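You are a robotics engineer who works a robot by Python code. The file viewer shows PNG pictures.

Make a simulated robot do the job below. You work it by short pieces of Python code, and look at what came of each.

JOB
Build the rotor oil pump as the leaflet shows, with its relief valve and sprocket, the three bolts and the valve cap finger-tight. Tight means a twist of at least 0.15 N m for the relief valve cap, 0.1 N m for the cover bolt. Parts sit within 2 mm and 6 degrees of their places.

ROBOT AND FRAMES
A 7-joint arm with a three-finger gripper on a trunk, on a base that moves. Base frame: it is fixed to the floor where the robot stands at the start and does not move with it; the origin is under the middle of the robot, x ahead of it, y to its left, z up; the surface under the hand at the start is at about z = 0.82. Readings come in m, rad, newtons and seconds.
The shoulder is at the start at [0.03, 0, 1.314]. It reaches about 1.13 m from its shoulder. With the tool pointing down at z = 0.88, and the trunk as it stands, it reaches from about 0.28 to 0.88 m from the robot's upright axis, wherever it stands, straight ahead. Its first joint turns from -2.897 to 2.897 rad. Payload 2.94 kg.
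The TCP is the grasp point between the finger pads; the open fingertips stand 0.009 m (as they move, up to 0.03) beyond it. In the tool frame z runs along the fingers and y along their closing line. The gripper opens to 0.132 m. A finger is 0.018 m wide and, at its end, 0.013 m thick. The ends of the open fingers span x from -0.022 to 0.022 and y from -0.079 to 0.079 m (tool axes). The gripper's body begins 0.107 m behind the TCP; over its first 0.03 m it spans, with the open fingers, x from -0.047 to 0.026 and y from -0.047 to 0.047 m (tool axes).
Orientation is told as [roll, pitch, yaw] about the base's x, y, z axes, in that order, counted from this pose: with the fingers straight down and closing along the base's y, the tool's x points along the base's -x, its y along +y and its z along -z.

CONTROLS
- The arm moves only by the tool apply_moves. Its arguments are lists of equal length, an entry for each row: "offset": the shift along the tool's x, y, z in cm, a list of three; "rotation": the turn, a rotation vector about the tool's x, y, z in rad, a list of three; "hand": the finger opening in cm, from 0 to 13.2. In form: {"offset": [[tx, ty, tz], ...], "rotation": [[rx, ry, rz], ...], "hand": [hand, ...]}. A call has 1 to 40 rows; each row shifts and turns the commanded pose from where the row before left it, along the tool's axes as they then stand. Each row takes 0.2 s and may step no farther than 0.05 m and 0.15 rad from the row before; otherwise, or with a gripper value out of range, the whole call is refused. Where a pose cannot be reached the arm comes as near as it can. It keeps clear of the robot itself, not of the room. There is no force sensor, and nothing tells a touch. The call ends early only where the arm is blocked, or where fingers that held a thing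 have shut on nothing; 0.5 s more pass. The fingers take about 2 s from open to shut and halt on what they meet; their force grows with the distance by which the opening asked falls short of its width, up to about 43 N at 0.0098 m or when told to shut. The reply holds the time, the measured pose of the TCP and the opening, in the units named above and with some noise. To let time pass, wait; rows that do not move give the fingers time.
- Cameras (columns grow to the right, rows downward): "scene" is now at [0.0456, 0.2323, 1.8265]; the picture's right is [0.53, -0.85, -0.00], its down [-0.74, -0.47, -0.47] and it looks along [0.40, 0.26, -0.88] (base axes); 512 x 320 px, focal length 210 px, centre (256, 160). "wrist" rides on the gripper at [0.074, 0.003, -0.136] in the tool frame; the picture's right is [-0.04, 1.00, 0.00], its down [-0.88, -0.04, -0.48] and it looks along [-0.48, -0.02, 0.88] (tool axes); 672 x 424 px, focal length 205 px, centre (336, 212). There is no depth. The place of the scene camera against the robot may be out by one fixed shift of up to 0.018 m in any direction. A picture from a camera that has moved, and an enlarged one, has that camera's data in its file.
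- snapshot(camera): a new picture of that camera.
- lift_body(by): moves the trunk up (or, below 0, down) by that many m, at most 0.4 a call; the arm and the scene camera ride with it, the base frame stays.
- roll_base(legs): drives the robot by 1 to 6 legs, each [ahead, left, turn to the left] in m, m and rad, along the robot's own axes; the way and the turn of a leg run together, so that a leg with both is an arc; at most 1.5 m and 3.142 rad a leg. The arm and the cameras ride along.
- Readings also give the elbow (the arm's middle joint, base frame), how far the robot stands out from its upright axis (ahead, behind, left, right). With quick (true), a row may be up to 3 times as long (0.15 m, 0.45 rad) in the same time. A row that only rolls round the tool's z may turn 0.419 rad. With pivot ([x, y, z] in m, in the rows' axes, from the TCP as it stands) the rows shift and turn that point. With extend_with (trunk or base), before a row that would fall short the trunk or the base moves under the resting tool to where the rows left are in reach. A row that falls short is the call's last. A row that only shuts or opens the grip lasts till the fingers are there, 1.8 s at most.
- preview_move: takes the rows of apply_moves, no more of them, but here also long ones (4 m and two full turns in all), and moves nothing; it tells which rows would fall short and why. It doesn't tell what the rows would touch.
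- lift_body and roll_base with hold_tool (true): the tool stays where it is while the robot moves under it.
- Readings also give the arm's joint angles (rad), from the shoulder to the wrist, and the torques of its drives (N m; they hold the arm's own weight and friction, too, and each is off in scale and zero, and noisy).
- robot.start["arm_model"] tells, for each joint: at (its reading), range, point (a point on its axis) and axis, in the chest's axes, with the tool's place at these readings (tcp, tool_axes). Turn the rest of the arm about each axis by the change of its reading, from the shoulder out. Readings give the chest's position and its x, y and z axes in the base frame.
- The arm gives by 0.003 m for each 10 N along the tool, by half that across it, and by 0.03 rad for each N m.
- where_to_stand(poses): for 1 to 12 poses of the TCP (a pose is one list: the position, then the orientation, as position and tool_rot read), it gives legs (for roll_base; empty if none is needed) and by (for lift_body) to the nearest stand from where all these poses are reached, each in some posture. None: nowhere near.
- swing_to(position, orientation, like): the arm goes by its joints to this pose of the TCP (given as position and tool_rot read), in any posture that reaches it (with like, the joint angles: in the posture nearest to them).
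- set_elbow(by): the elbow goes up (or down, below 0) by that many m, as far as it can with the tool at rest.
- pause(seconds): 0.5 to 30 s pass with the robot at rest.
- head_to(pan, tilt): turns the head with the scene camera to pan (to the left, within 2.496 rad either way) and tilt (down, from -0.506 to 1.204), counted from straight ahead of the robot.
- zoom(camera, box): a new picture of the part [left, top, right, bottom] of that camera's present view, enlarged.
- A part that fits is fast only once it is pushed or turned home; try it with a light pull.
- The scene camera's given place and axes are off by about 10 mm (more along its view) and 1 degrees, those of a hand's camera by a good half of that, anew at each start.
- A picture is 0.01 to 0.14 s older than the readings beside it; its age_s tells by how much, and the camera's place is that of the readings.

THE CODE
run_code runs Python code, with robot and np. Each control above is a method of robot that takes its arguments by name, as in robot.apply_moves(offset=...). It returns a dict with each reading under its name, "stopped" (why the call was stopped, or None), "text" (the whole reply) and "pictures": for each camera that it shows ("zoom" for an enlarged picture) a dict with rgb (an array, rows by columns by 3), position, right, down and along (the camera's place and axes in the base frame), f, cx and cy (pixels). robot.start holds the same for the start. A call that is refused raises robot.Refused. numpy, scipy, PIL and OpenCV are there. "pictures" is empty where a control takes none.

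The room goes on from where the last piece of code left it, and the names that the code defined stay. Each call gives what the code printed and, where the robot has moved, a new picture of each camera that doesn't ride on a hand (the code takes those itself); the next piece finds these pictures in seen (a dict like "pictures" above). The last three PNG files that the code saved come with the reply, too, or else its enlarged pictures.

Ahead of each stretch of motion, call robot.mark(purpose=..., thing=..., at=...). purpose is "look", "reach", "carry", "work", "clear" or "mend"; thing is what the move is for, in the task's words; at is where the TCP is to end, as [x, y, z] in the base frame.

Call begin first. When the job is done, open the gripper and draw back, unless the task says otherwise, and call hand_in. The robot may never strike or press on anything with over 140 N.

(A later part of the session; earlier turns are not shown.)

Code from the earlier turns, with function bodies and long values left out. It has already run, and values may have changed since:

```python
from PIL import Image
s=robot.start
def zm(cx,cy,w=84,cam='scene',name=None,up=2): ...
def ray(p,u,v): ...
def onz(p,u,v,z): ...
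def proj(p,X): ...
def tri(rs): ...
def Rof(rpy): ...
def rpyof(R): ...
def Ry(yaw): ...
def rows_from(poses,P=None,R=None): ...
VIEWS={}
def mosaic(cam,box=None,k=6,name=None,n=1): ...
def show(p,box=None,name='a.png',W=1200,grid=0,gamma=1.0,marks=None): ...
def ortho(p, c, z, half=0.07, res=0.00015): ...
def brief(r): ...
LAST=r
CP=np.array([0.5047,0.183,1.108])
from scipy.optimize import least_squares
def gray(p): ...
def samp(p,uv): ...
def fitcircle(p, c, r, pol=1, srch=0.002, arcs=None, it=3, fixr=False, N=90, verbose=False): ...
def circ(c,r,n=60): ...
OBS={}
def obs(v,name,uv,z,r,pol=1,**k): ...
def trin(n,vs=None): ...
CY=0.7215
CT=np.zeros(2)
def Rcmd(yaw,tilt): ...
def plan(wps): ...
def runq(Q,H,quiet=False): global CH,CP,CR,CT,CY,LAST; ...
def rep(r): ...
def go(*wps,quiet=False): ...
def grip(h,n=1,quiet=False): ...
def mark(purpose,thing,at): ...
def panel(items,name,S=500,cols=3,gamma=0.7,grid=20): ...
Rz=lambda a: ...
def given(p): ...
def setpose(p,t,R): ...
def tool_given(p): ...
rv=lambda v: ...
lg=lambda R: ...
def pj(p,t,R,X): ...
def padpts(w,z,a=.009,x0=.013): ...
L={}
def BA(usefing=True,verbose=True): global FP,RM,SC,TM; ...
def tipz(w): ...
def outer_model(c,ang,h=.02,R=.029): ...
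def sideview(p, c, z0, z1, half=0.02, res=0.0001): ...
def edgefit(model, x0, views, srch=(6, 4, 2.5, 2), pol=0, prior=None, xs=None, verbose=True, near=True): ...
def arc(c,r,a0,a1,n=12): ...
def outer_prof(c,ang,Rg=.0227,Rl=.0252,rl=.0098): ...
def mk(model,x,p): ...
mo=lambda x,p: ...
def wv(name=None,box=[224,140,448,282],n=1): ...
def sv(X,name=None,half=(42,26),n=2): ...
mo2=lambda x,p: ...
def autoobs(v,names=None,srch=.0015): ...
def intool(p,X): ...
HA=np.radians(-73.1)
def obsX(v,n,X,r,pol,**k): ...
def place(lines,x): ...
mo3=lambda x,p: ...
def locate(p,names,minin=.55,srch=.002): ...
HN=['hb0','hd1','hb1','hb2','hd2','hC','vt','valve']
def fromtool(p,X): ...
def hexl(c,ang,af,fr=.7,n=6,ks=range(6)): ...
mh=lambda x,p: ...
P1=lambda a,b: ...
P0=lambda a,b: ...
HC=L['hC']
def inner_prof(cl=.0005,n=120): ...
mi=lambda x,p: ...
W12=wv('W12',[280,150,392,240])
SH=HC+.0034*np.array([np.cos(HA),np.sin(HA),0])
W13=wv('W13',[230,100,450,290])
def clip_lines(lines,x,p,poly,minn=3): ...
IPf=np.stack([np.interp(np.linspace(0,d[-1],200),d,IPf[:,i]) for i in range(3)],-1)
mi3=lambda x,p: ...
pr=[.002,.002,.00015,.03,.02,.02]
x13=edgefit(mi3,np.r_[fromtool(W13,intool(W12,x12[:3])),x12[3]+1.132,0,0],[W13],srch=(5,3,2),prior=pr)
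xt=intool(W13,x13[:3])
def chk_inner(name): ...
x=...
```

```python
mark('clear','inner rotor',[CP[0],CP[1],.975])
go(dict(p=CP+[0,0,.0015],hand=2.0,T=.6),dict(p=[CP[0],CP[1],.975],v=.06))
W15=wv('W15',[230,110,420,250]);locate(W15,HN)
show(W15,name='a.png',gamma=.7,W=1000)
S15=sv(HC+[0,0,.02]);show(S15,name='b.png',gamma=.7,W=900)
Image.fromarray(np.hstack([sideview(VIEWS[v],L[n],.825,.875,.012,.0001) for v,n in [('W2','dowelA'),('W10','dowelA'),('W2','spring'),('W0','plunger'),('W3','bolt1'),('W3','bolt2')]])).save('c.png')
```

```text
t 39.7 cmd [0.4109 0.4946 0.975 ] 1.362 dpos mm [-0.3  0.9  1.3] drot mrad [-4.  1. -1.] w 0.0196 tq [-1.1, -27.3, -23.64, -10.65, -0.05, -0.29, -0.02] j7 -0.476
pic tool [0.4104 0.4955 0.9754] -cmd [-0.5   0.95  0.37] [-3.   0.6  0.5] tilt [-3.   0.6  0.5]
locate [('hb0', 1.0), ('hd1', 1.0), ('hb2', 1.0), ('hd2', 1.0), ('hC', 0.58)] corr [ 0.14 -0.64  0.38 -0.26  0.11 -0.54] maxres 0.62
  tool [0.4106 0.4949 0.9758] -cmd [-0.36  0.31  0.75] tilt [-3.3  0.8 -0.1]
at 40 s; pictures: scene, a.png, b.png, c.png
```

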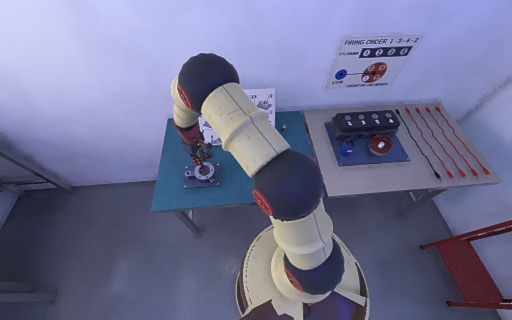

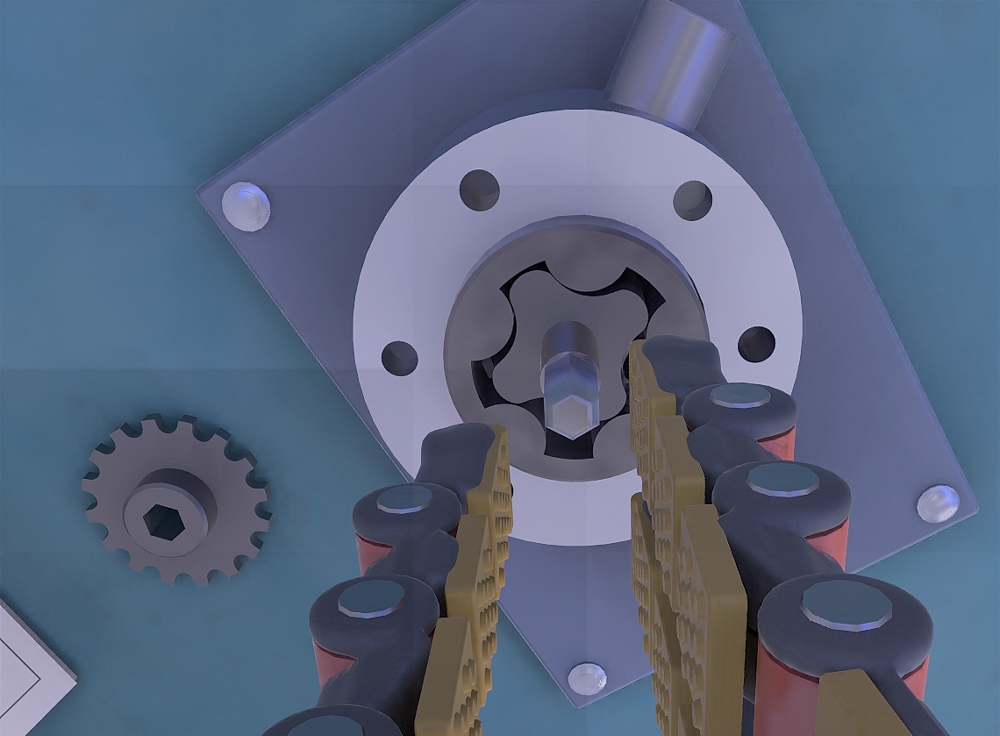

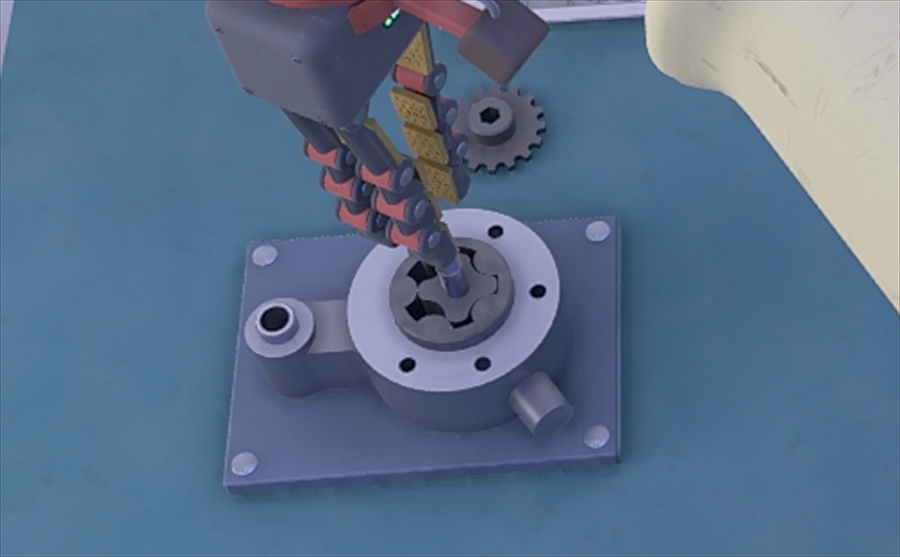

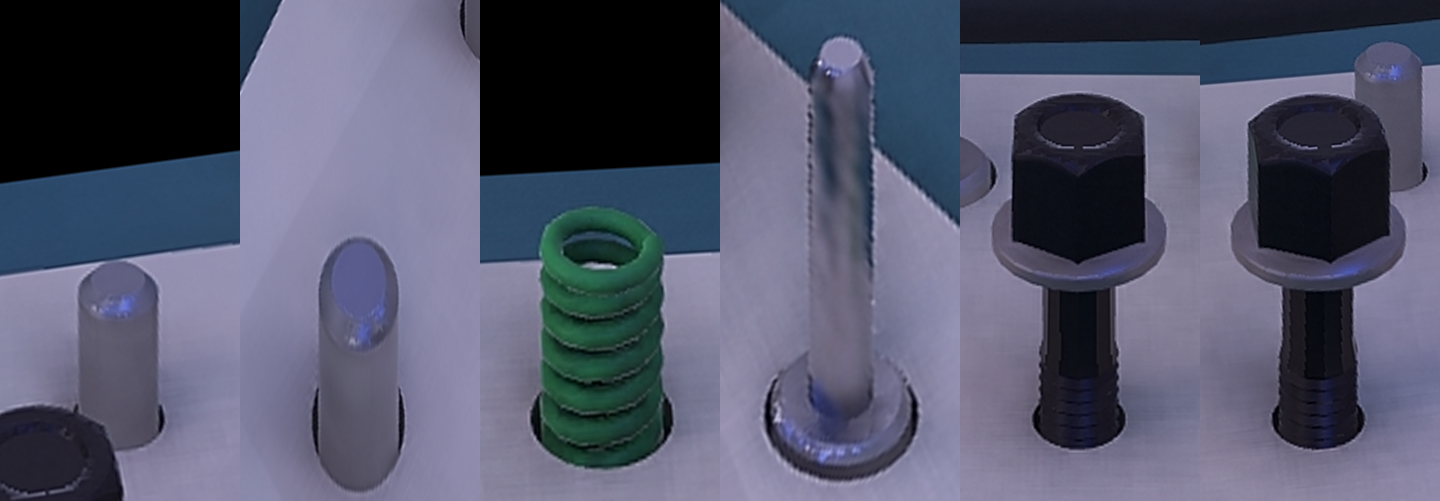

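```python
def toolray(p,u,v): o,d=ray(p,u,v);t,R=p['tool'];return (o-t)@R,d@R
def ontool(p,u,v,ax,val): o,d=toolray(p,u,v);return o+d*(val-o[ax])/d[ax]
print('tips at w=7.2:',ontool(W12,321,247,0,.009)*1e3,ontool(W12,371,153,0,.0219)*1e3,tipz(.0072))
x=edgefit(lambda x,p:place([IPf],x),np.r_[SH+[0,0,.0088],HA,0,0],[W15],srch=(4,3,2),pol=-1);print((x[:3]-SH)*1e3,np.degrees(x[3:]))
D=L['dowelA'];yw=.15;T=D-Ry(yw)@[.0065,0,0]
mark('reach','dowel',[T[0],T[1],.866])
go(dict(p=[T[0],T[1],.95],yaw=yw,v=.16),dict(p=[T[0],T[1],.886],v=.05,ov=.6))
W16=wv('W16',[250,110,420,250])
show(W16,name='a.png',gamma=.7,W=1200,grid=50,marks=[proj(W16,np.array(list(L.values())))])
```

```text
tips at w=7.2: [ 9.     -3.6183 27.6429] [21.9     3.653  28.2339] 0.0276
fit [0.40956, 0.49391, 0.88345, -1.26046, -0.00152, 0.00332] inl 0.87 med 0.18
[ 0.1423 -0.5066  9.9281] [-72.2189  -0.087    0.1903]
t 44.3 cmd [0.6437 0.161  0.886 ] 0.15 dpos mm [-1.   0.4  2.5] drot mrad [-6.  2.  1.] w 0.0196 tq [-0.47, -31.01, -23.35, -10.18, 0.08, -0.35, -0.11] j7 0.082
pic tool [0.6422 0.16   0.8865] -cmd [-1.51 -0.94  0.49] [-7.4  3.6 -0.4] tilt [-7.4  3.6 -0.4]
at 44 s; pictures: scene, a.png
```

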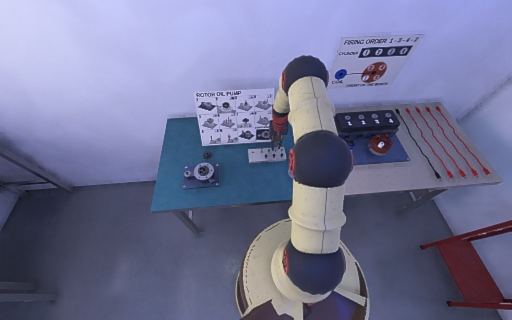

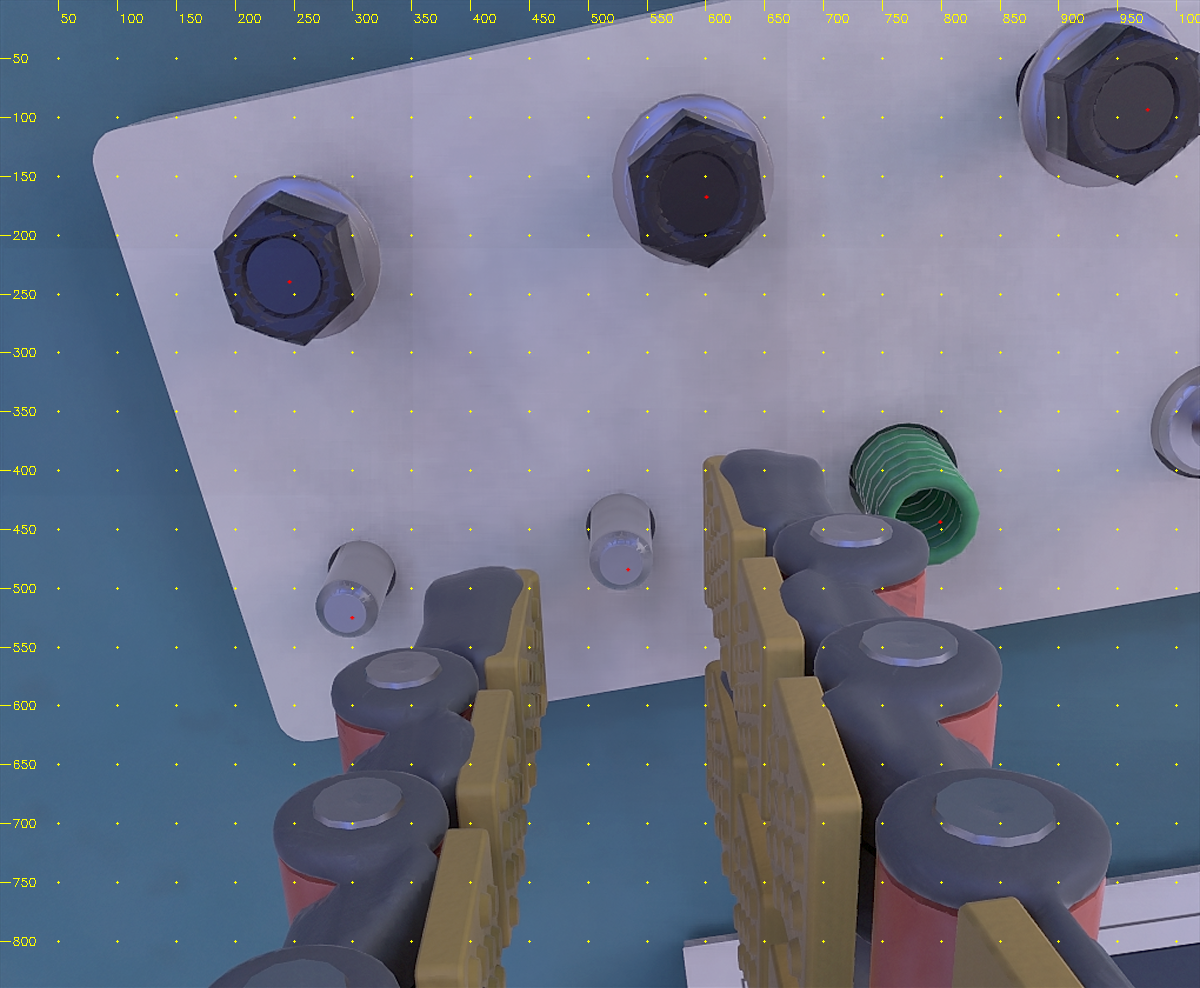

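```python
def locpts(p,d,sig=.7):
    X=np.array([L[n] for n in d]);U=np.array(list(d.values()),float);t0,R0_=tool_given(p)
    def ps(e): return t0+e[:3]*1e-3,rv(e[3:]*1e-3)@R0_
    def res(e): t,R=ps(e);return np.r_[(pj(p,t+R@TM,R@RM,X)-U).ravel()/sig,e[:3]/.7,e[3:]/1.0]
    sol=least_squares(res,np.zeros(6));t,R=ps(sol.x);setpose(p,t+R@TM,R@RM);p['tool']=(t,R)
    print('corr',sol.x.round(2),'res',(sol.fun[:-6]*sig).round(1));print('  tool',t,'-cmd',((t-p['CP'])*1e3).round(2),'tilt',(lg(R@Ry(CY).T)*1e3).round(1))
d=dict(bolt2=(593,163),bolt3=(241.5,234),bolt1=(964,90),dowelA=(527,480),dowelB=(293,521));locpts(W16,d)
for n in d: OBS[('W16',n)]=np.array(d[n],float)
e=(D-Ry(yw)@[.0065,0,.0277-.009])-W16['tool'][0];print(e*1e3)
go(dict(p=CP+e,v=.03))
W17=wv('W17',[250,110,420,250])
panel([(W17,proj(W17,L[n]),h,[proj(W17,L[n])]) for n,h in[('bolt2',60),('bolt3',60),('dowelA',110)]],'a.png',S=600,grid=20)
```

```text
corr [0.23 0.98 1.13 0.44 0.89 0.89] res [-0.5  0.5 -1.3  0.9  0.8 -0.1  0.4 -0.6  1.  -0.9]
  tool [0.6424 0.161  0.8876] -cmd [-1.28  0.04  1.61] tilt [-6.9  4.4  0.5]
[  1.2794  -0.0426 -21.3532]
t 45.4 cmd [0.645  0.1609 0.8646] 0.15 dpos mm [-1.3  0.2  1.4] drot mrad [-6.  2.  1.] w 0.0196 tq [-0.62, -32.32, -23.28, -9.59, 0.05, -0.46, -0.09] j7 0.082
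pic tool [0.6449 0.1615 0.8644] -cmd [-0.01  0.53 -0.23] [-7.8  4.5 -0.5] tilt [-7.8  4.5 -0.5]
at 45 s; pictures: scene, a.png
```

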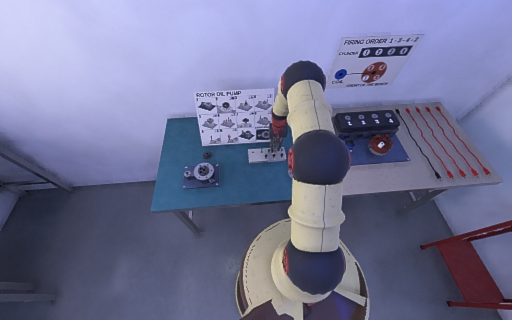

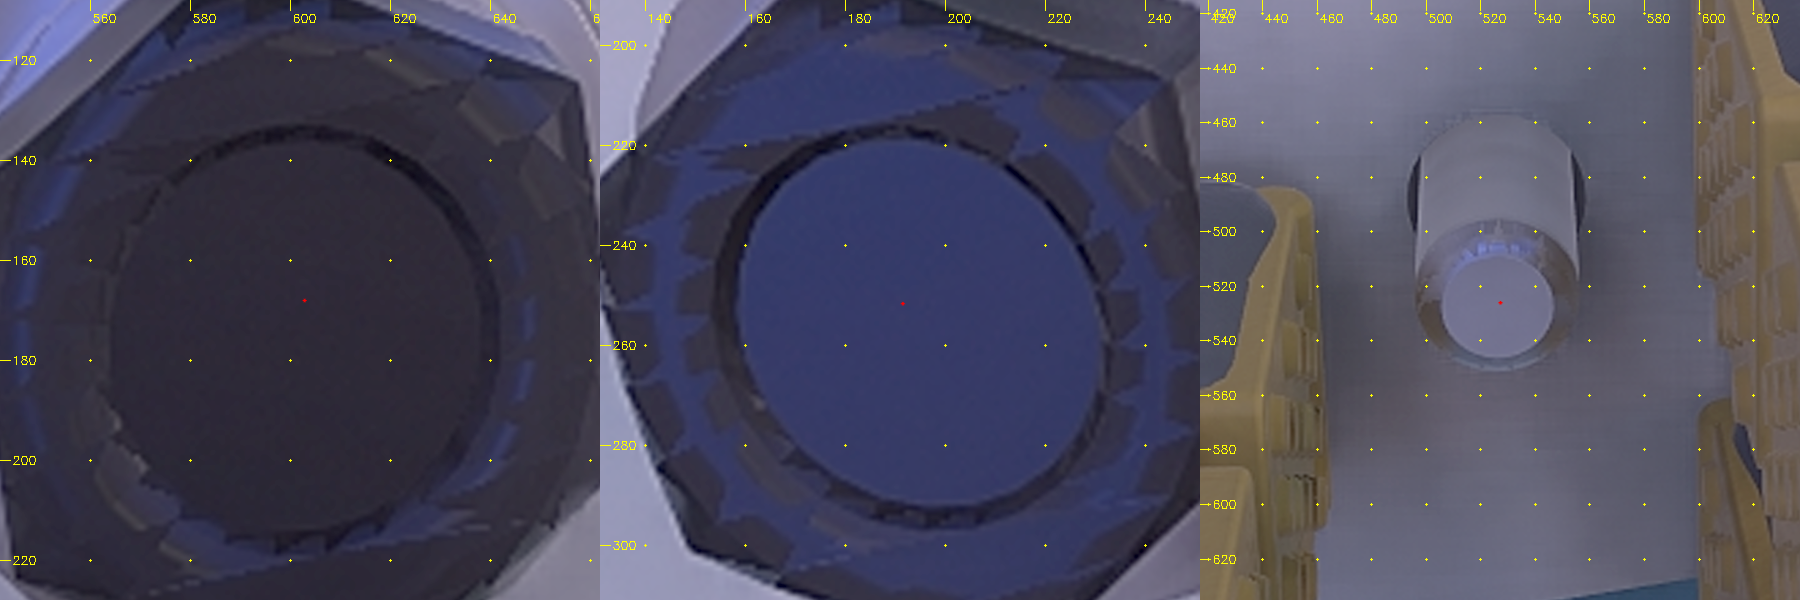

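```python
d=dict(bolt2=(601,174.5),bolt3=(195,255),dowelA=(526.5,527.5));locpts(W17,d);dt=intool(W17,D);print(dt*1e3)
if abs(dt[0]-.0065)<.0009:
    grip(0.0,2)
    W18=wv('W18',[250,110,420,250])
    panel([(W18,proj(W18,L[n]),h,[proj(W18,L[n])]) for n,h in[('bolt2',60),('bolt3',60),('dowelA',110)]],'a.png',S=600,grid=20)
```

```text
corr [-0.72  0.02  1.24 -0.25  0.19  0.67] res [ 0.4 -0.8 -0.4  1.  -0.  -0.2]
  tool [0.6442 0.1615 0.8657] -cmd [-0.74  0.55  1.  ] tilt [-8.   4.7  0.2]
[ 7.008  -0.2858 18.1353]
t 46.8 cmd [0.645  0.1609 0.8646] 0.15 dpos mm [-1.1 -0.4  2.1] drot mrad [-7.  4. -1.] w 0.0077 tq [-0.35, -31.76, -23.43, -9.75, 0.02, -0.36, -0.1] j7 0.08
pic tool [0.6442 0.1609 0.8644] -cmd [-0.79 -0.04 -0.22] [-6.5  5.8 -1.3] tilt [-6.5  5.8 -1.3]
at 47 s; pictures: scene, a.png
```

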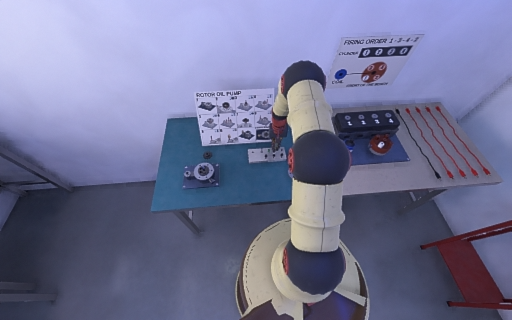

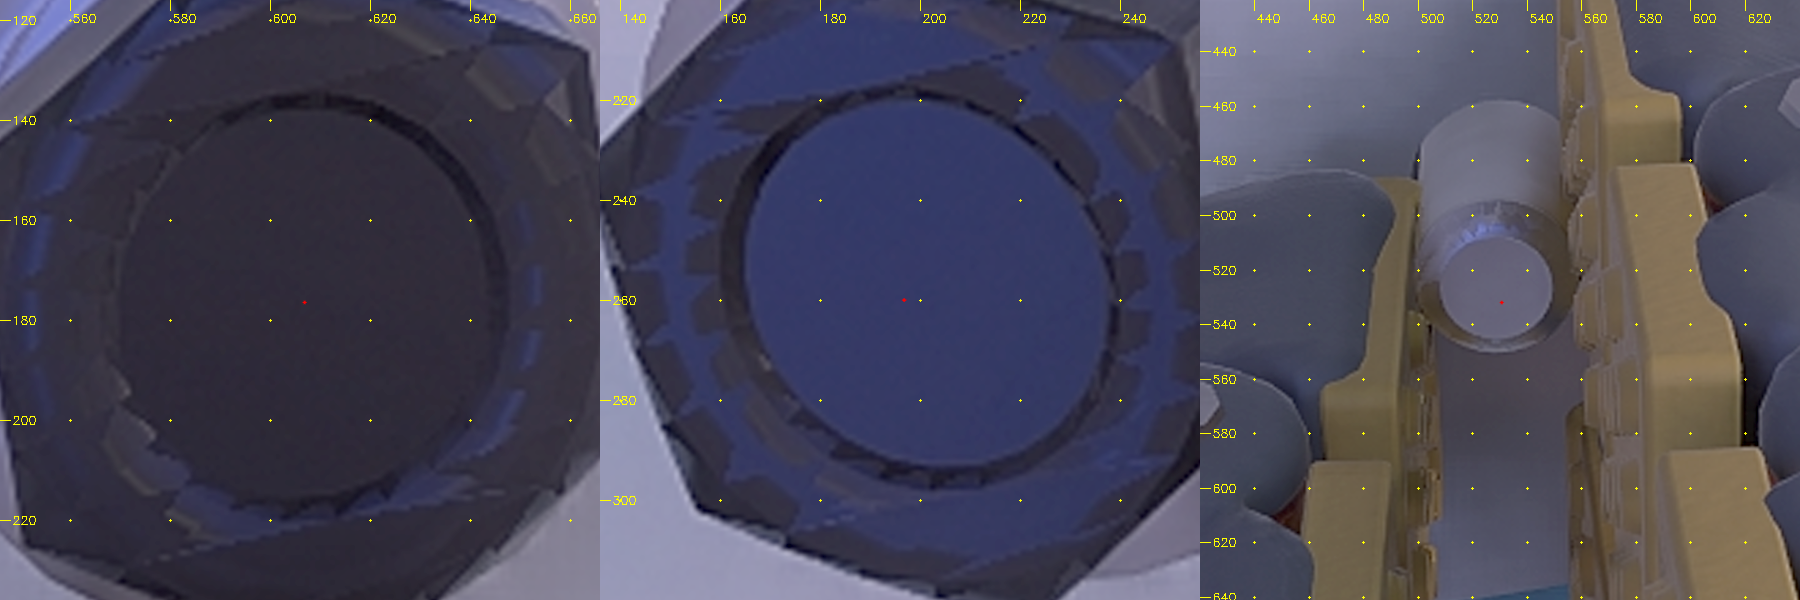

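```python
locpts(W18,dict(bolt2=(607,176.5),bolt3=(201.5,256)))
zt=intool(W18,D)[2];dtop=ontool(W18,528.5,526.5,2,zt);dlow=ontool(W18,526.5,457.8,2,zt+.0148)-[.004,0,0];print(dtop*1e3,dlow*1e3)
yw=-.77;T=L['hd1']-Ry(yw)@[dtop[0],dtop[1],0]
mark('carry','dowel',[T[0],T[1],.905])
go(dict(p=[CP[0],CP[1],.888],v=.04),dict(p=[CP[0],CP[1],.965],v=.09,ov=.2),dict(p=[T[0],T[1],.965],yaw=yw,tilt=[.004,-.001],v=.16,ov=.6),dict(p=[T[0],T[1],.928],v=.04,ov=.3))
W19=wv('W19',[230,90,420,250]);locate(W19,HN)
S19=sv(L['hd1']+[0,0,.01]);locate(S19,HN)
show(W19,name='a.png',gamma=.7,W=1000)
panel([(W19,proj(W19,fromtool(W19,dlow)),100,[proj(W19,fromtool(W19,dtop))]),(S19,proj(S19,fromtool(W19,dlow)),50)],'b.png',S=800,cols=2,grid=20)
```

```text
corr [-0.06 -0.07  1.5  -0.27  0.08  1.13] res [ 0.2 -1.3 -0.2  1.4]
  tool [0.6441 0.1608 0.8659] -cmd [-0.85 -0.12  1.28] tilt [-6.8  5.9 -0.1]
[ 6.9826 -0.0169 18.4116] [ 7.0143  0.0358 33.2116]
t 51.6 cmd [0.4526 0.4851 0.928 ] -0.77 dpos mm [ 0.3 -0.4  0.5] drot mrad [ 1. -1. -0.] w 0.0077 tq [-0.95, -30.77, -23.96, -10.42, -0.01, -0.49, -0.07] j7 1.59
pic tool [0.4521 0.4855 0.9275] -cmd [-0.52  0.32 -0.53] [-0.   1.4 -0.6] tilt [ 4.   0.4 -0.6]
locate [('hb0', 1.0), ('hd1', 0.67), ('hb1', 1.0), ('hb2', 1.0), ('hd2', 1.0)] corr [ 0.21  0.31  0.97 -0.02 -0.15 -0.84] maxres 0.09
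  tool [0.4523 0.4858 0.9284] -cmd [-0.31  0.63  0.44] tilt [ 3.9  0.3 -1.5]
locate [('hb0', 1.0), ('hd1', 1.0), ('hb1', 1.0), ('hb2', 1.0), ('hd2', 1.0), ('hC', 0.94), ('vt', 1.0), ('valve', 1.0)] corr [ 0.06  0.04 -0.03 -0.08 -0.19  0.2 ] maxres 0.16
at 52 s; pictures: scene, a.png, b.png
```

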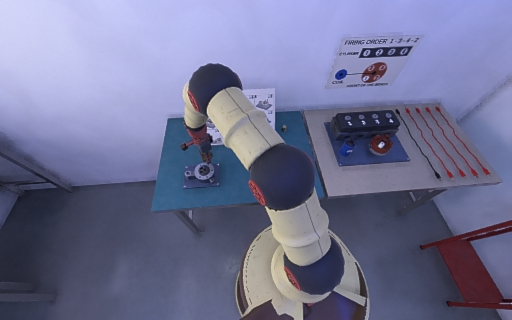

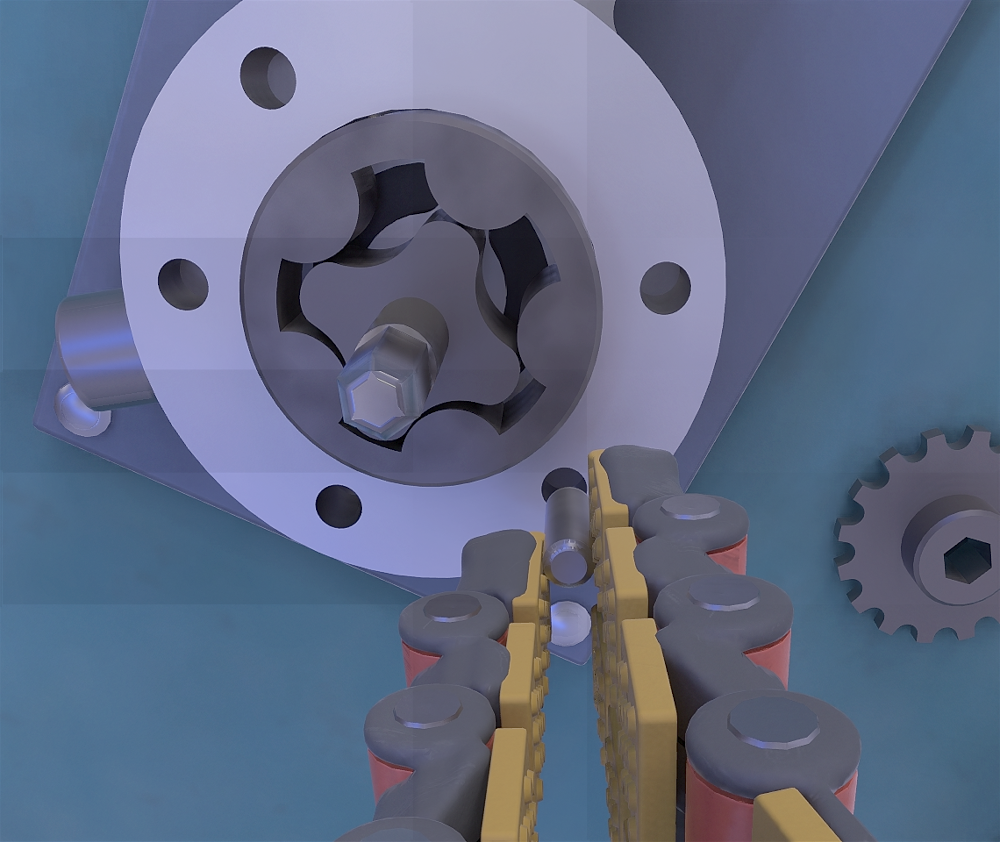

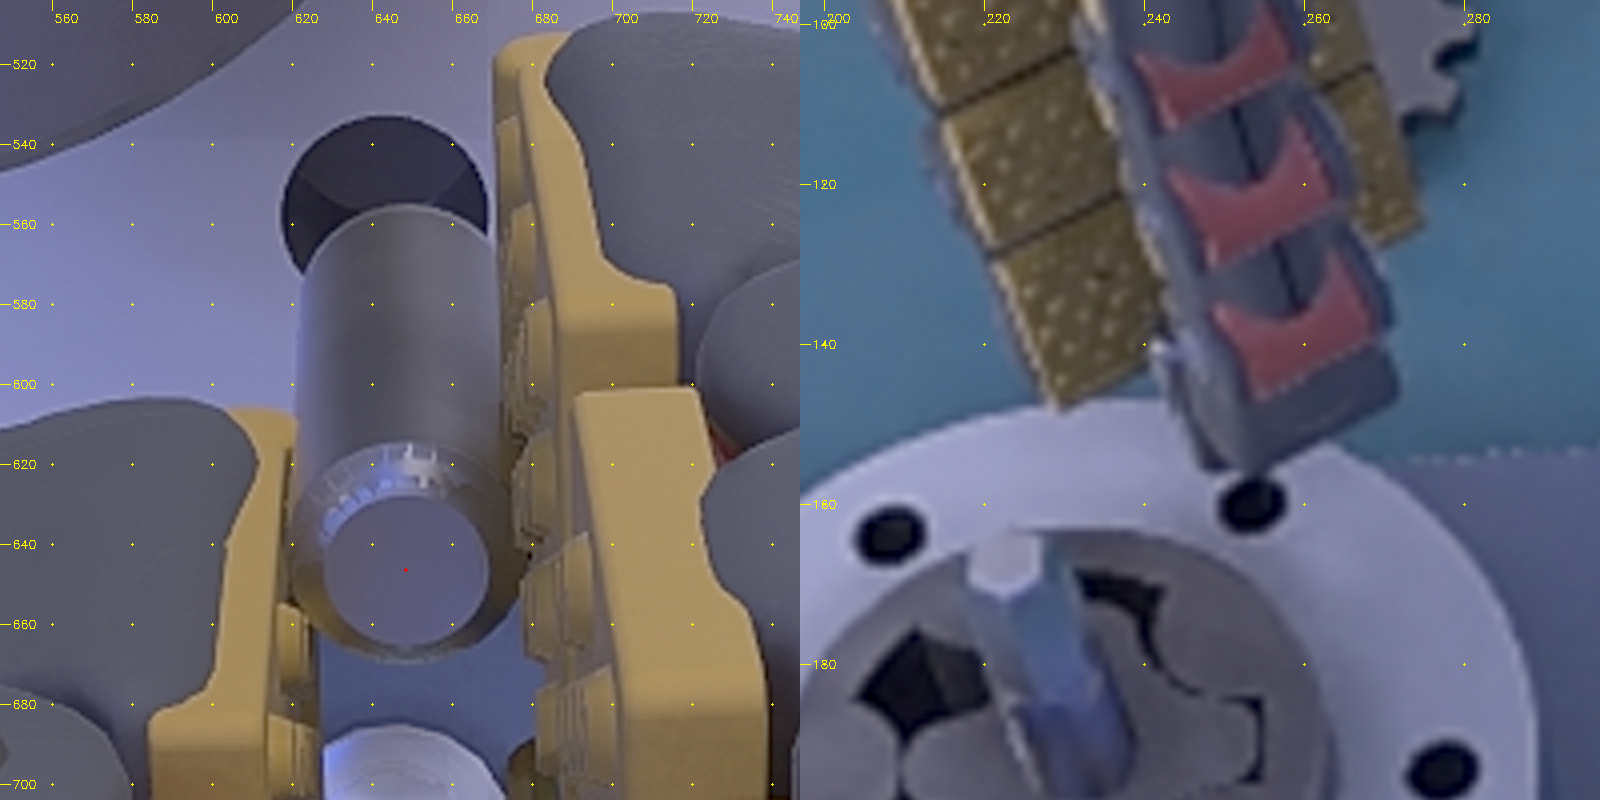

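```python
dbot=ontool(W19,646,555.2,0,.01103)-[.004,0,0];print('lower shoulder',dbot*1e3,'len',(dbot[2]-dtop[2])*1e3+1.5)
f=fitcircle(W19,fromtool(W19,dbot),.004,0,.0005,arcs=[(np.degrees(CY)+180-70,np.degrees(CY)+180+70)],fixr=True);print(intool(W19,f['c'])*1e3,f['inl'])
dbot=intool(W19,f['c'])+[0,0,.0015]
e=fromtool(W19,dbot)-L['hd1'];print('off',e*1e3)
go(dict(p=CP-e+[0,0,.002],T=.8))
W20=wv('W20',[230,100,400,230]);locate(W20,HN);e=fromtool(W20,dbot)-L['hd1'];print('off',e*1e3)
panel([(W20,proj(W20,fromtool(W20,dlow)),100,[proj(W20,fromtool(W20,dtop))])],'b.png',S=600,cols=1,grid=20)
```

```text
lower shoulder [ 7.03    0.0675 42.5618] len 25.650134216260525
[ 7.0615  0.3069 42.5625] 0.8857142857142857
off [-0.1435  1.1025 10.8702]
t 52.5 cmd [0.4528 0.484  0.9191] -0.77 dpos mm [1.8 0.3 2.6] drot mrad [ 1. -1. -0.] w 0.0077 tq [-0.96, -30.99, -23.75, -10.45, -0.05, -0.58, -0.08] j7 1.59
pic tool [0.4524 0.4841 0.9195] -cmd [-0.4   0.07  0.39] [-1.2 -0.4 -0.6] tilt [ 2.8 -1.4 -0.6]
locate [('hb0', 1.0), ('hd1', 0.56), ('hb1', 1.0), ('hb2', 0.68), ('hd2', 1.0)] corr [ 0.51  0.66  0.39  0.13 -0.26 -0.89] maxres 0.14
  tool [0.4529 0.4848 0.9199] -cmd [0.11 0.73 0.78] tilt [ 3.  -1.7 -1.4]
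off [0.5029 0.0561 2.3317]
at 53 s; pictures: scene, b.png
```

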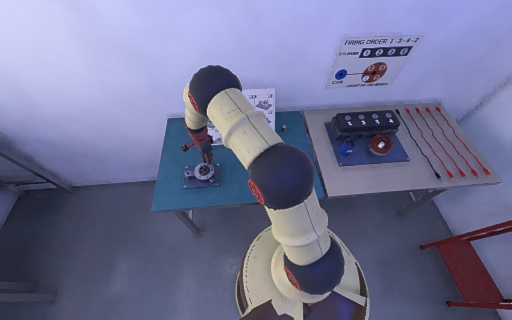

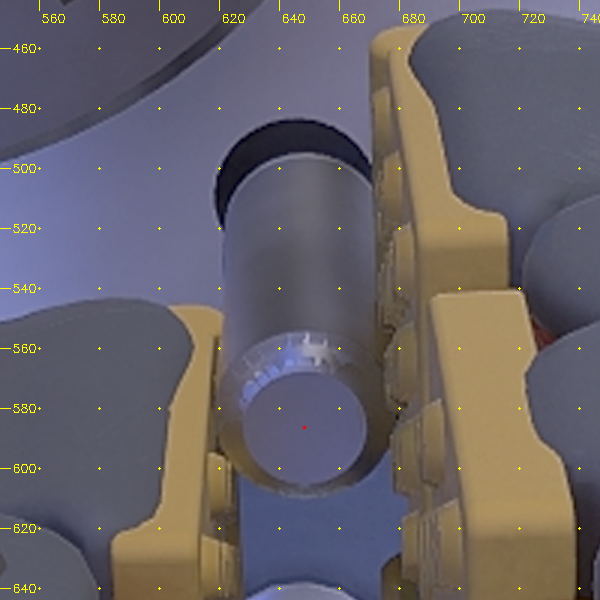

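```python
AM=s['arm_model']
def jac(r):
    q=np.array(r['joint angles'])-AM['at'];P=np.array(AM['point']);A=np.array(AM['axis']);t=np.array(AM['tcp'])
    for i in range(7):
        R=rv(A[i]/np.linalg.norm(A[i])*q[i]);P[i+1:]=(P[i+1:]-P[i])@R.T+P[i];A[i+1:]=A[i+1:]@R.T;t=R@(t-P[i])+P[i]
    C=np.array(r['chest axes']).T
    return np.r_[C@np.cross(A,t-P).T,C@A.T]
def force(r0,r1=None):
    r1=r1 or LAST;J=jac(r1)[:3];dt=np.array(r1['joint torques'])-r0['joint torques'];w_=1/np.array([.6,.6,.45,.3,.12,.12,.1])
    return -np.linalg.lstsq(J.T*w_[:,None],dt*w_,rcond=None)[0].round(1)
def chk_dowel(hole,box=[230,100,400,230]):
    W=wv('Wd',box);locate(W,[n for n in HN if n not in('hd1',hole)])
    f=fitcircle(W,fromtool(W,dtop),.0028,0,.0004,fixr=True)
    e=fromtool(W,dbot)-L[hole];print('off',e*1e3,'force',force(rfree),'top shift px',(f['uv']-proj(W,fromtool(W,dtop))).round(1))
    panel([(W,proj(W,fromtool(W,dlow)),100,[proj(W,fromtool(W,dtop))])],'b.png',S=600,cols=1,grid=20);return e
rfree=LAST
for n in('hd2','hb1','hb2'):
    for dep in(.010,.012,.014,.016):
        pass
Image.fromarray(np.hstack([sideview(W19,L[n],.835,.895,.008,.0001) for n in('hd1','hd2','hb1','hb0')])).save('a.png')
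p0=CP.copy();go(dict(p=p0+[-.0004,0,-.003],T=.5),dict(p=p0+[-.0004,0,-.0103],v=.01,ov=.15));e=chk_dowel('hd1')
```

```text
t 54.0 cmd [0.4524 0.484  0.9088] -0.77 dpos mm [-0.2 -0.8  0.4] drot mrad [ 3. -3. -2.] w 0.0077 tq [0.04, -28.31, -21.59, -9.07, 0.06, 0.17, -0.14] j7 1.59
pic tool [0.4518 0.4862 0.9088] -cmd [-0.55  2.19 -0.02] [ 2.6 -2.2 -0.6] tilt [ 6.6 -3.2 -0.6]
locate [('hb0', 1.0), ('hb1', 1.0), ('hb2', 0.7), ('hd2', 1.0)] corr [ 0.29 -1.7   0.93 -0.32 -0.15 -1.15] maxres 0.13
  tool [0.4521 0.4845 0.9097] -cmd [-0.27  0.48  0.91] tilt [ 6.3 -3.4 -1.7]
off [-0.1985 -0.0452 -7.8305] force [1.4 1.9 1.7] top shift px [ 0.1 -0.2]
at 54 s; pictures: scene, a.png, b.png
```

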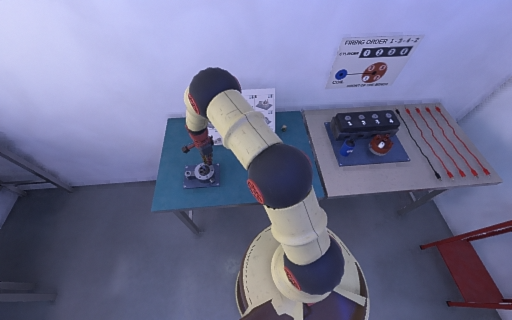

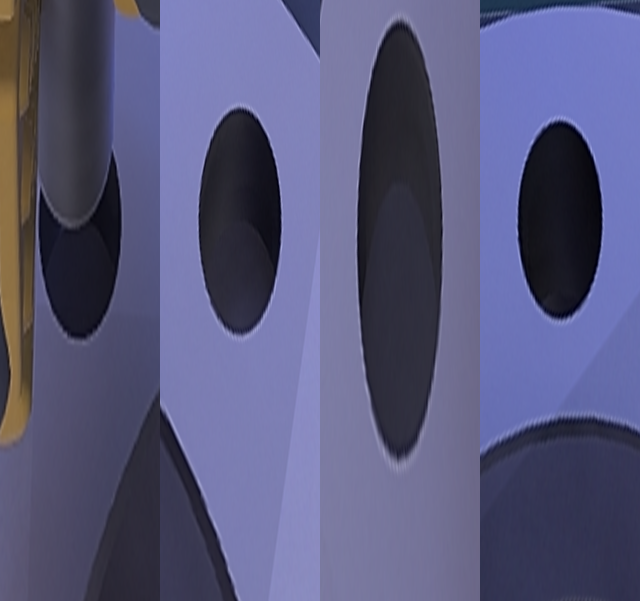

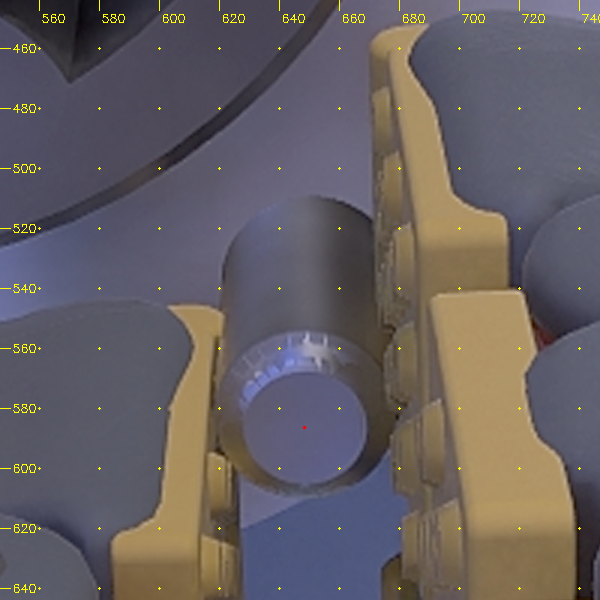

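```python
mark('work','dowel',CP-[0,0,.004])
go(dict(p=CP+[0.0001,0,-.0085],T=.9));e=chk_dowel('hd1')
```

```text
t 55.2 cmd [0.4525 0.484  0.9003] -0.77 dpos mm [ 0.8 -0.3  5.6] drot mrad [ 1. -2. -2.] w 0.0077 tq [-1.87, -24.67, -19.41, -8.16, 0.32, -0.81, -0.11] j7 1.592
pic tool [0.4519 0.485  0.906 ] -cmd [-0.6   0.97  5.68] [ 1.3 -0.8 -3.4] tilt [ 5.3 -1.8 -3.4]
locate [('hb0', 1.0), ('hb1', 1.0), ('hb2', 0.69), ('hd2', 1.0), ('hC', 0.6)] corr [ 0.34 -0.29 -0.42 -0.26 -0.02  1.5 ] maxres 0.23
  tool [0.4522 0.4847 0.9056] -cmd [-0.26  0.68  5.26] tilt [ 5.  -1.8 -1.9]
off [ -0.1615   0.0969 -11.9782] force [ 0.9 -2.1 10.5] top shift px [ 0.2 -0.3]
at 55 s; pictures: scene, b.png
```

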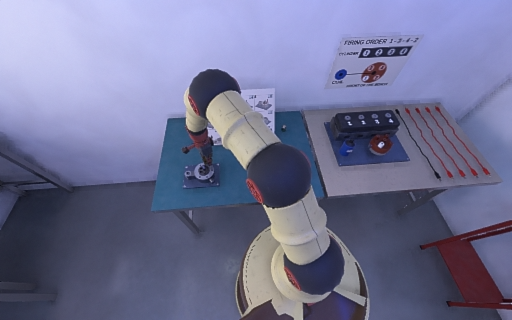

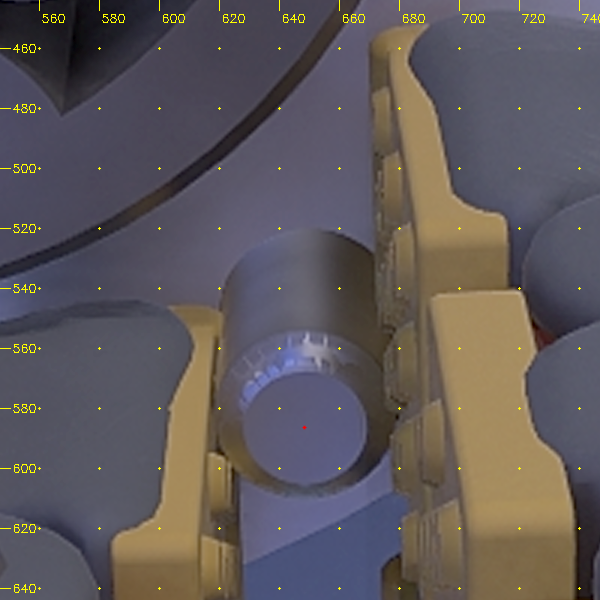

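```python
go(dict(p=CP+[0,0,.0058],T=.6));e=chk_dowel('hd1')
```

```text
t 56.0 cmd [0.4525 0.484  0.9061] -0.77 dpos mm [ 0.7 -0.4 -0. ] drot mrad [-0. -4. -2.] w 0.0077 tq [-0.27, -30.29, -22.88, -8.8, 0.06, 0.34, -0.19] j7 1.592
pic tool [0.4518 0.485  0.9063] -cmd [-0.66  0.99  0.12] [ 1.6 -1.9 -3.7] tilt [ 5.6 -3.  -3.7]
locate [('hb0', 1.0), ('hb1', 1.0), ('hb2', 0.7), ('hd2', 1.0)] corr [ 0.28 -0.31 -0.53 -0.24 -0.02  1.41] maxres 0.24
  tool [0.4521 0.4847 0.9057] -cmd [-0.38  0.68 -0.4 ] tilt [ 5.4 -3.  -2.3]
off [ -0.2247   0.1163 -11.8491] force [ 2.3  2.5 -1.6] top shift px [ 0.5 -0.3]
at 56 s; pictures: scene, b.png
```

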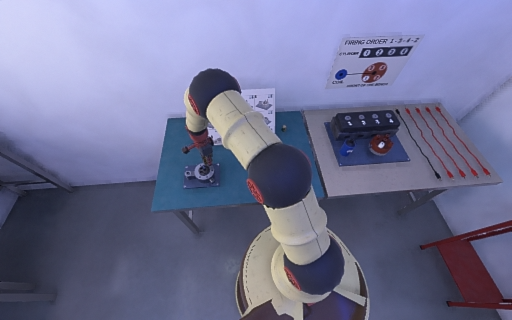

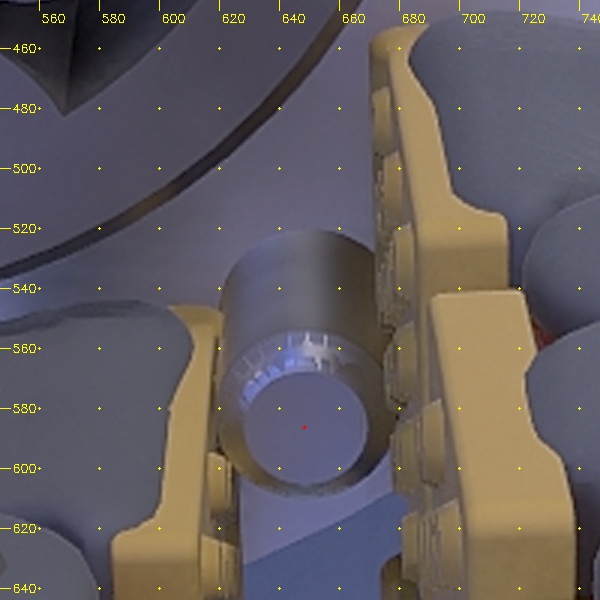

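```python
mark('clear','dowel',[CP[0],CP[1],.962])
go(dict(p=CP+[0,0,-.001],hand=1.7,T=.4),quiet=True);grip(1.7,1,quiet=True)
D=L['dowelB'].copy();D[2]=L['dowelA'][2];yw=.32;T=D-Ry(yw)@[-.0065,0,0]
Q,H=plan([dict(p=[CP[0],CP[1],.963],v=.07),dict(p=[T[0],T[1],.955],yaw=yw,tilt=[.005,-.003],v=.16,ov=.25),dict(p=[T[0],T[1],.884],v=.05,ov=.6)])
mark('reach','dowel',[T[0],T[1],.866]);runq(Q,H)
W21=wv('W21',[250,110,450,250])
show(W21,name='a.png',gamma=.7,W=1200,grid=50,marks=[proj(W21,np.array(list(L.values())))])
p=sv(HC+[0,0,.02]);show(p,name='b.png',gamma=.7,W=900)
```

```text
t 62.3 cmd [0.6417 0.1237 0.884 ] 0.32 dpos mm [0.6 0.5 2.6] drot mrad [-4.  2.  4.] w 0.0166 tq [-0.53, -31.37, -23.15, -9.63, -0.04, -0.43, -0.03] j7 -0.164
pic tool [0.6422 0.1238 0.8858] -cmd [0.54 0.11 1.83] [-4.3  2.8  4. ] tilt [ 0.7 -0.2  4. ]
at 62 s; pictures: scene, a.png, b.png
```

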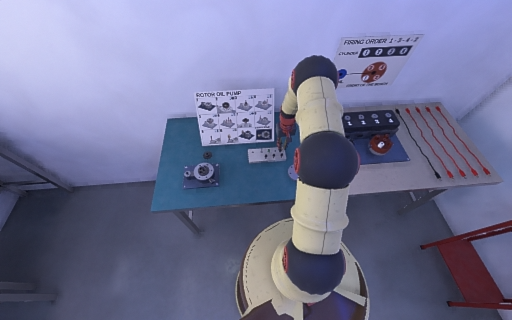

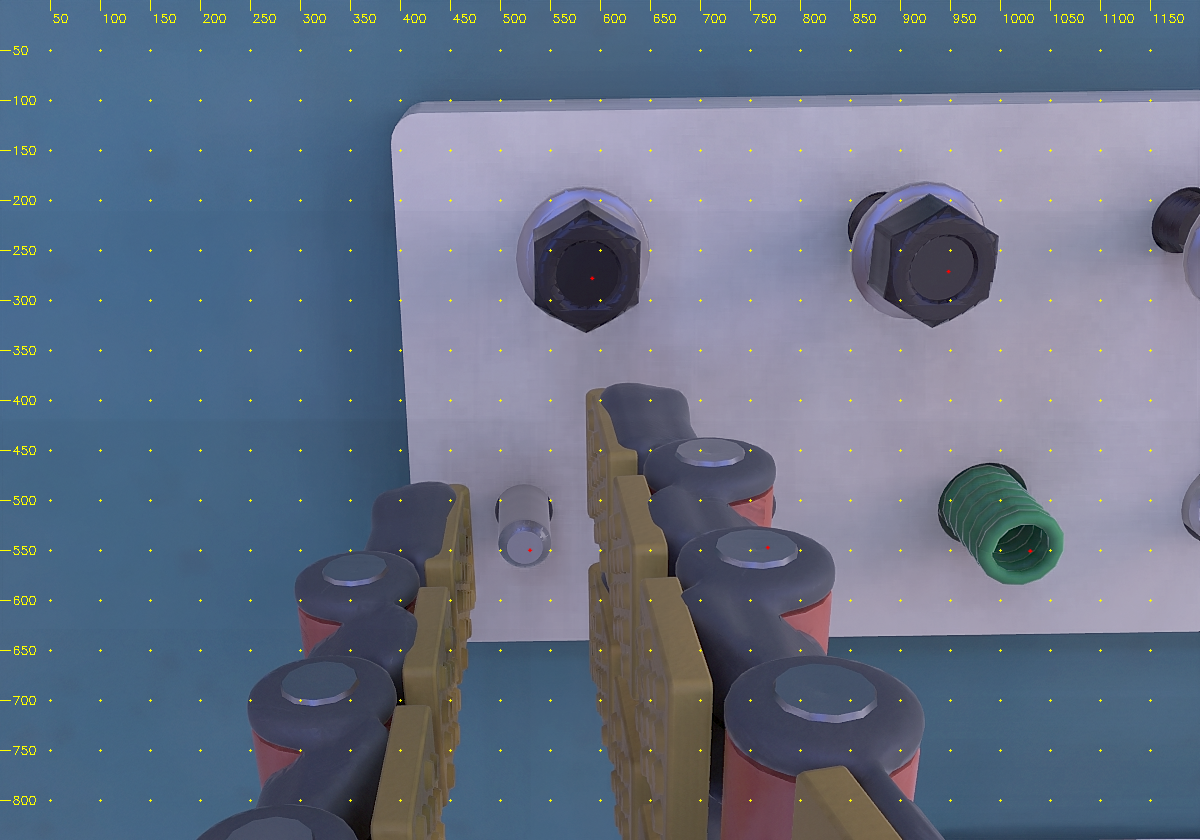

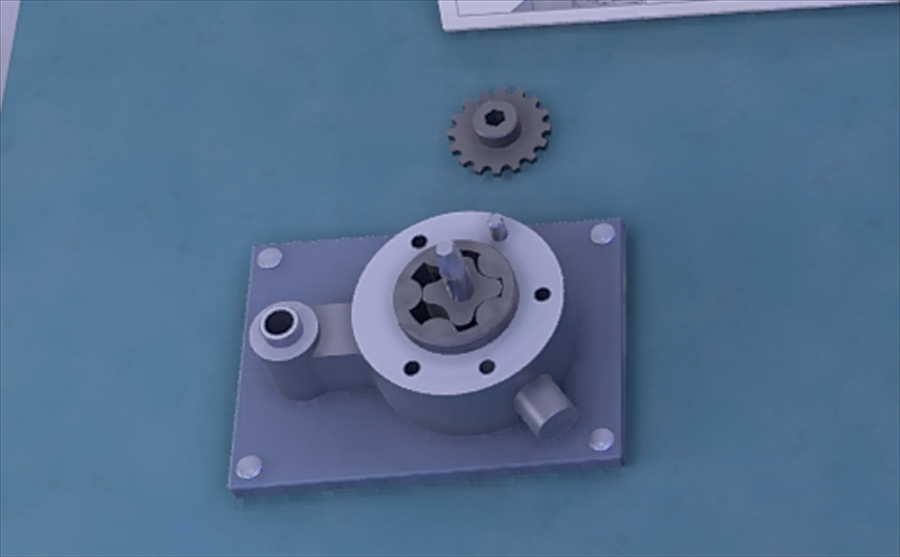

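```python
d=dict(bolt3=(586.5,273.5),bolt2=(941.5,267.5),dowelB=(525,548),spring=(1021,548));locpts(W21,d)
for n in d: OBS[('W21',n)]=np.array(d[n],float)
D=onz(W21,525,548,D[2])
e=(D-Ry(yw)@[-.0065,0,.0277-.009])-W21['tool'][0];print(e*1e3)
go(dict(p=CP+e+[-.0002,-.0002,0],v=.03))
W22=wv('W22',[290,130,450,240])
panel([(W22,proj(W22,L[n]),h,[proj(W22,L[n])]) for n,h in[('bolt2',60),('bolt3',60),('dowelB',110)]],'a.png',S=600,grid=20)
```

```text
corr [0.09 0.85 0.73 0.67 0.68 1.05] res [-0.6  1.1 -0.7  0.6 -0.4 -1.5  2.1 -0.5]
  tool [0.6423 0.1246 0.8866] -cmd [0.63 0.96 2.56] tilt [1.4 0.5 5. ]
[ -0.6117  -0.8988 -20.2974]
t 63.4 cmd [0.6408 0.1226 0.8637] 0.32 dpos mm [-0.4  0.2  2.2] drot mrad [-4.  2.  4.] w 0.0166 tq [-0.24, -30.66, -23.09, -9.47, 0.05, -0.44, -0.17] j7 -0.168
pic tool [0.6412 0.1233 0.8661] -cmd [0.37 0.73 2.38] [-1.9  4.1  4. ] tilt [3.1 1.1 4. ]
at 63 s; pictures: scene, a.png
```

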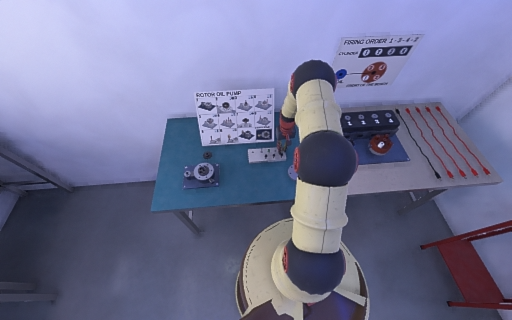

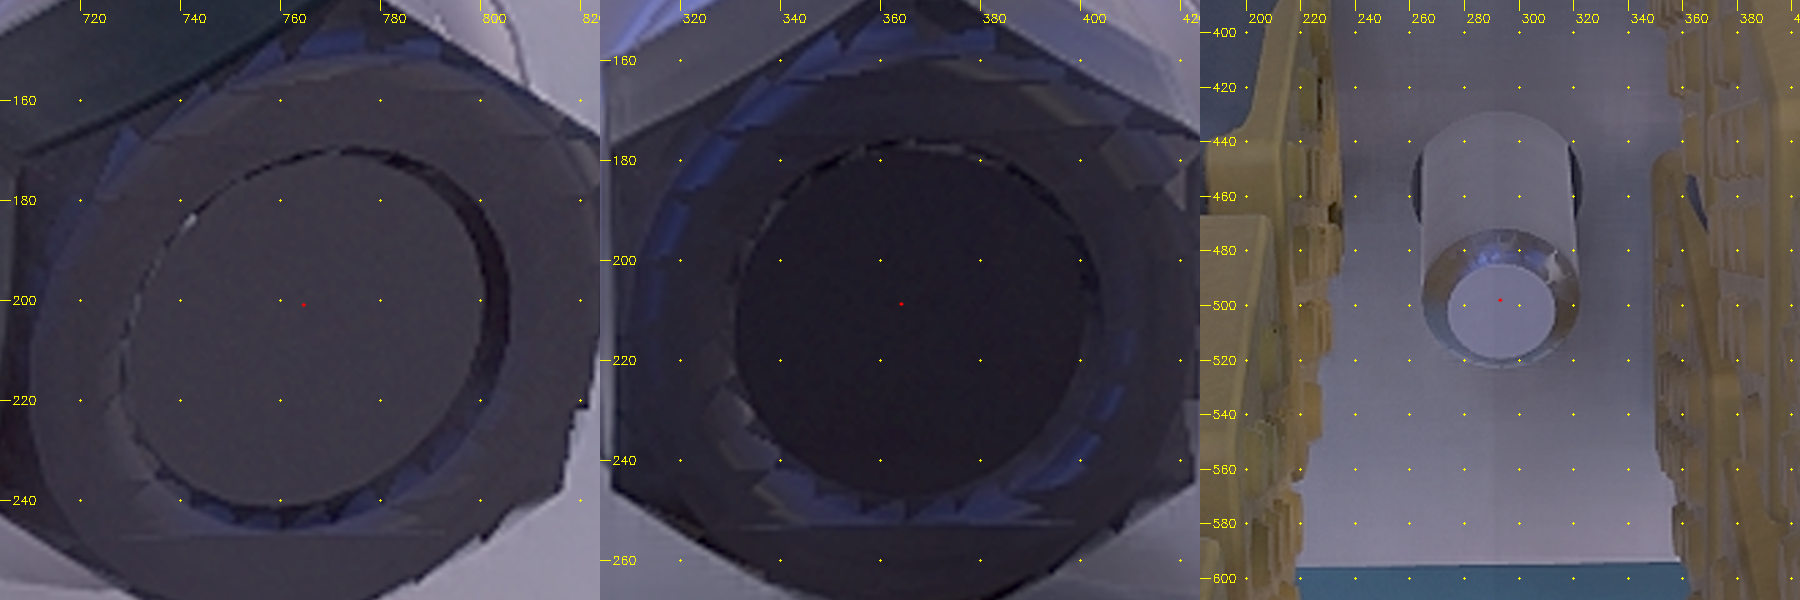

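```python
locpts(W22,dict(bolt2=(765,206.5),bolt3=(366,212)));dt=intool(W22,onz(W22,293.5,502,D[2]));print(dt*1e3)
if abs(dt[0]+.0065)<.001:
    grip(0.0,2)
    W23=wv('W23',[290,130,450,240])
    panel([(W23,proj(W23,L[n]),h,[proj(W23,L[n])]) for n,h in[('bolt2',60),('bolt3',60),('dowelB',110)]],'a.png',S=600,grid=20)
```

```text
corr [-0.44 -0.31  0.2  -0.18 -0.03  0.84] res [ 0.1 -1.  -0.1  1. ]
  tool [0.6408 0.123  0.8663] -cmd [-0.07  0.42  2.58] tilt [2.9 1.1 4.8]
[-7.5057  0.1457 18.7279]
at 63 s; pictures: none, as the robot has not moved
```

```python
q=np.r_[CP+Ry(CY)@[-.0009,.0001,0],CY,CT];runq([q,q,q],[1.7,0,0])
W23=wv('W23',[290,130,450,240])
panel([(W23,proj(W23,L[n]),h,[proj(W23,L[n])]) for n,h in[('bolt2',60),('bolt3',60),('dowelB',110)]],'a.png',S=600,grid=20)
```

```text
t 64.7 cmd [0.6417 0.123  0.8637] 0.32 dpos mm [-0.9  0.1  2.2] drot mrad [-4.  2.  4.] w 0.0083 tq [-0.75, -31.25, -23.38, -9.75, -0.02, -0.42, -0.03] j7 -0.168
pic tool [0.6407 0.1235 0.8656] -cmd [-1.02  0.53  1.88] [-3.   5.2  4.5] tilt [2.  2.3 4.4]
at 65 s; pictures: scene, a.png
```

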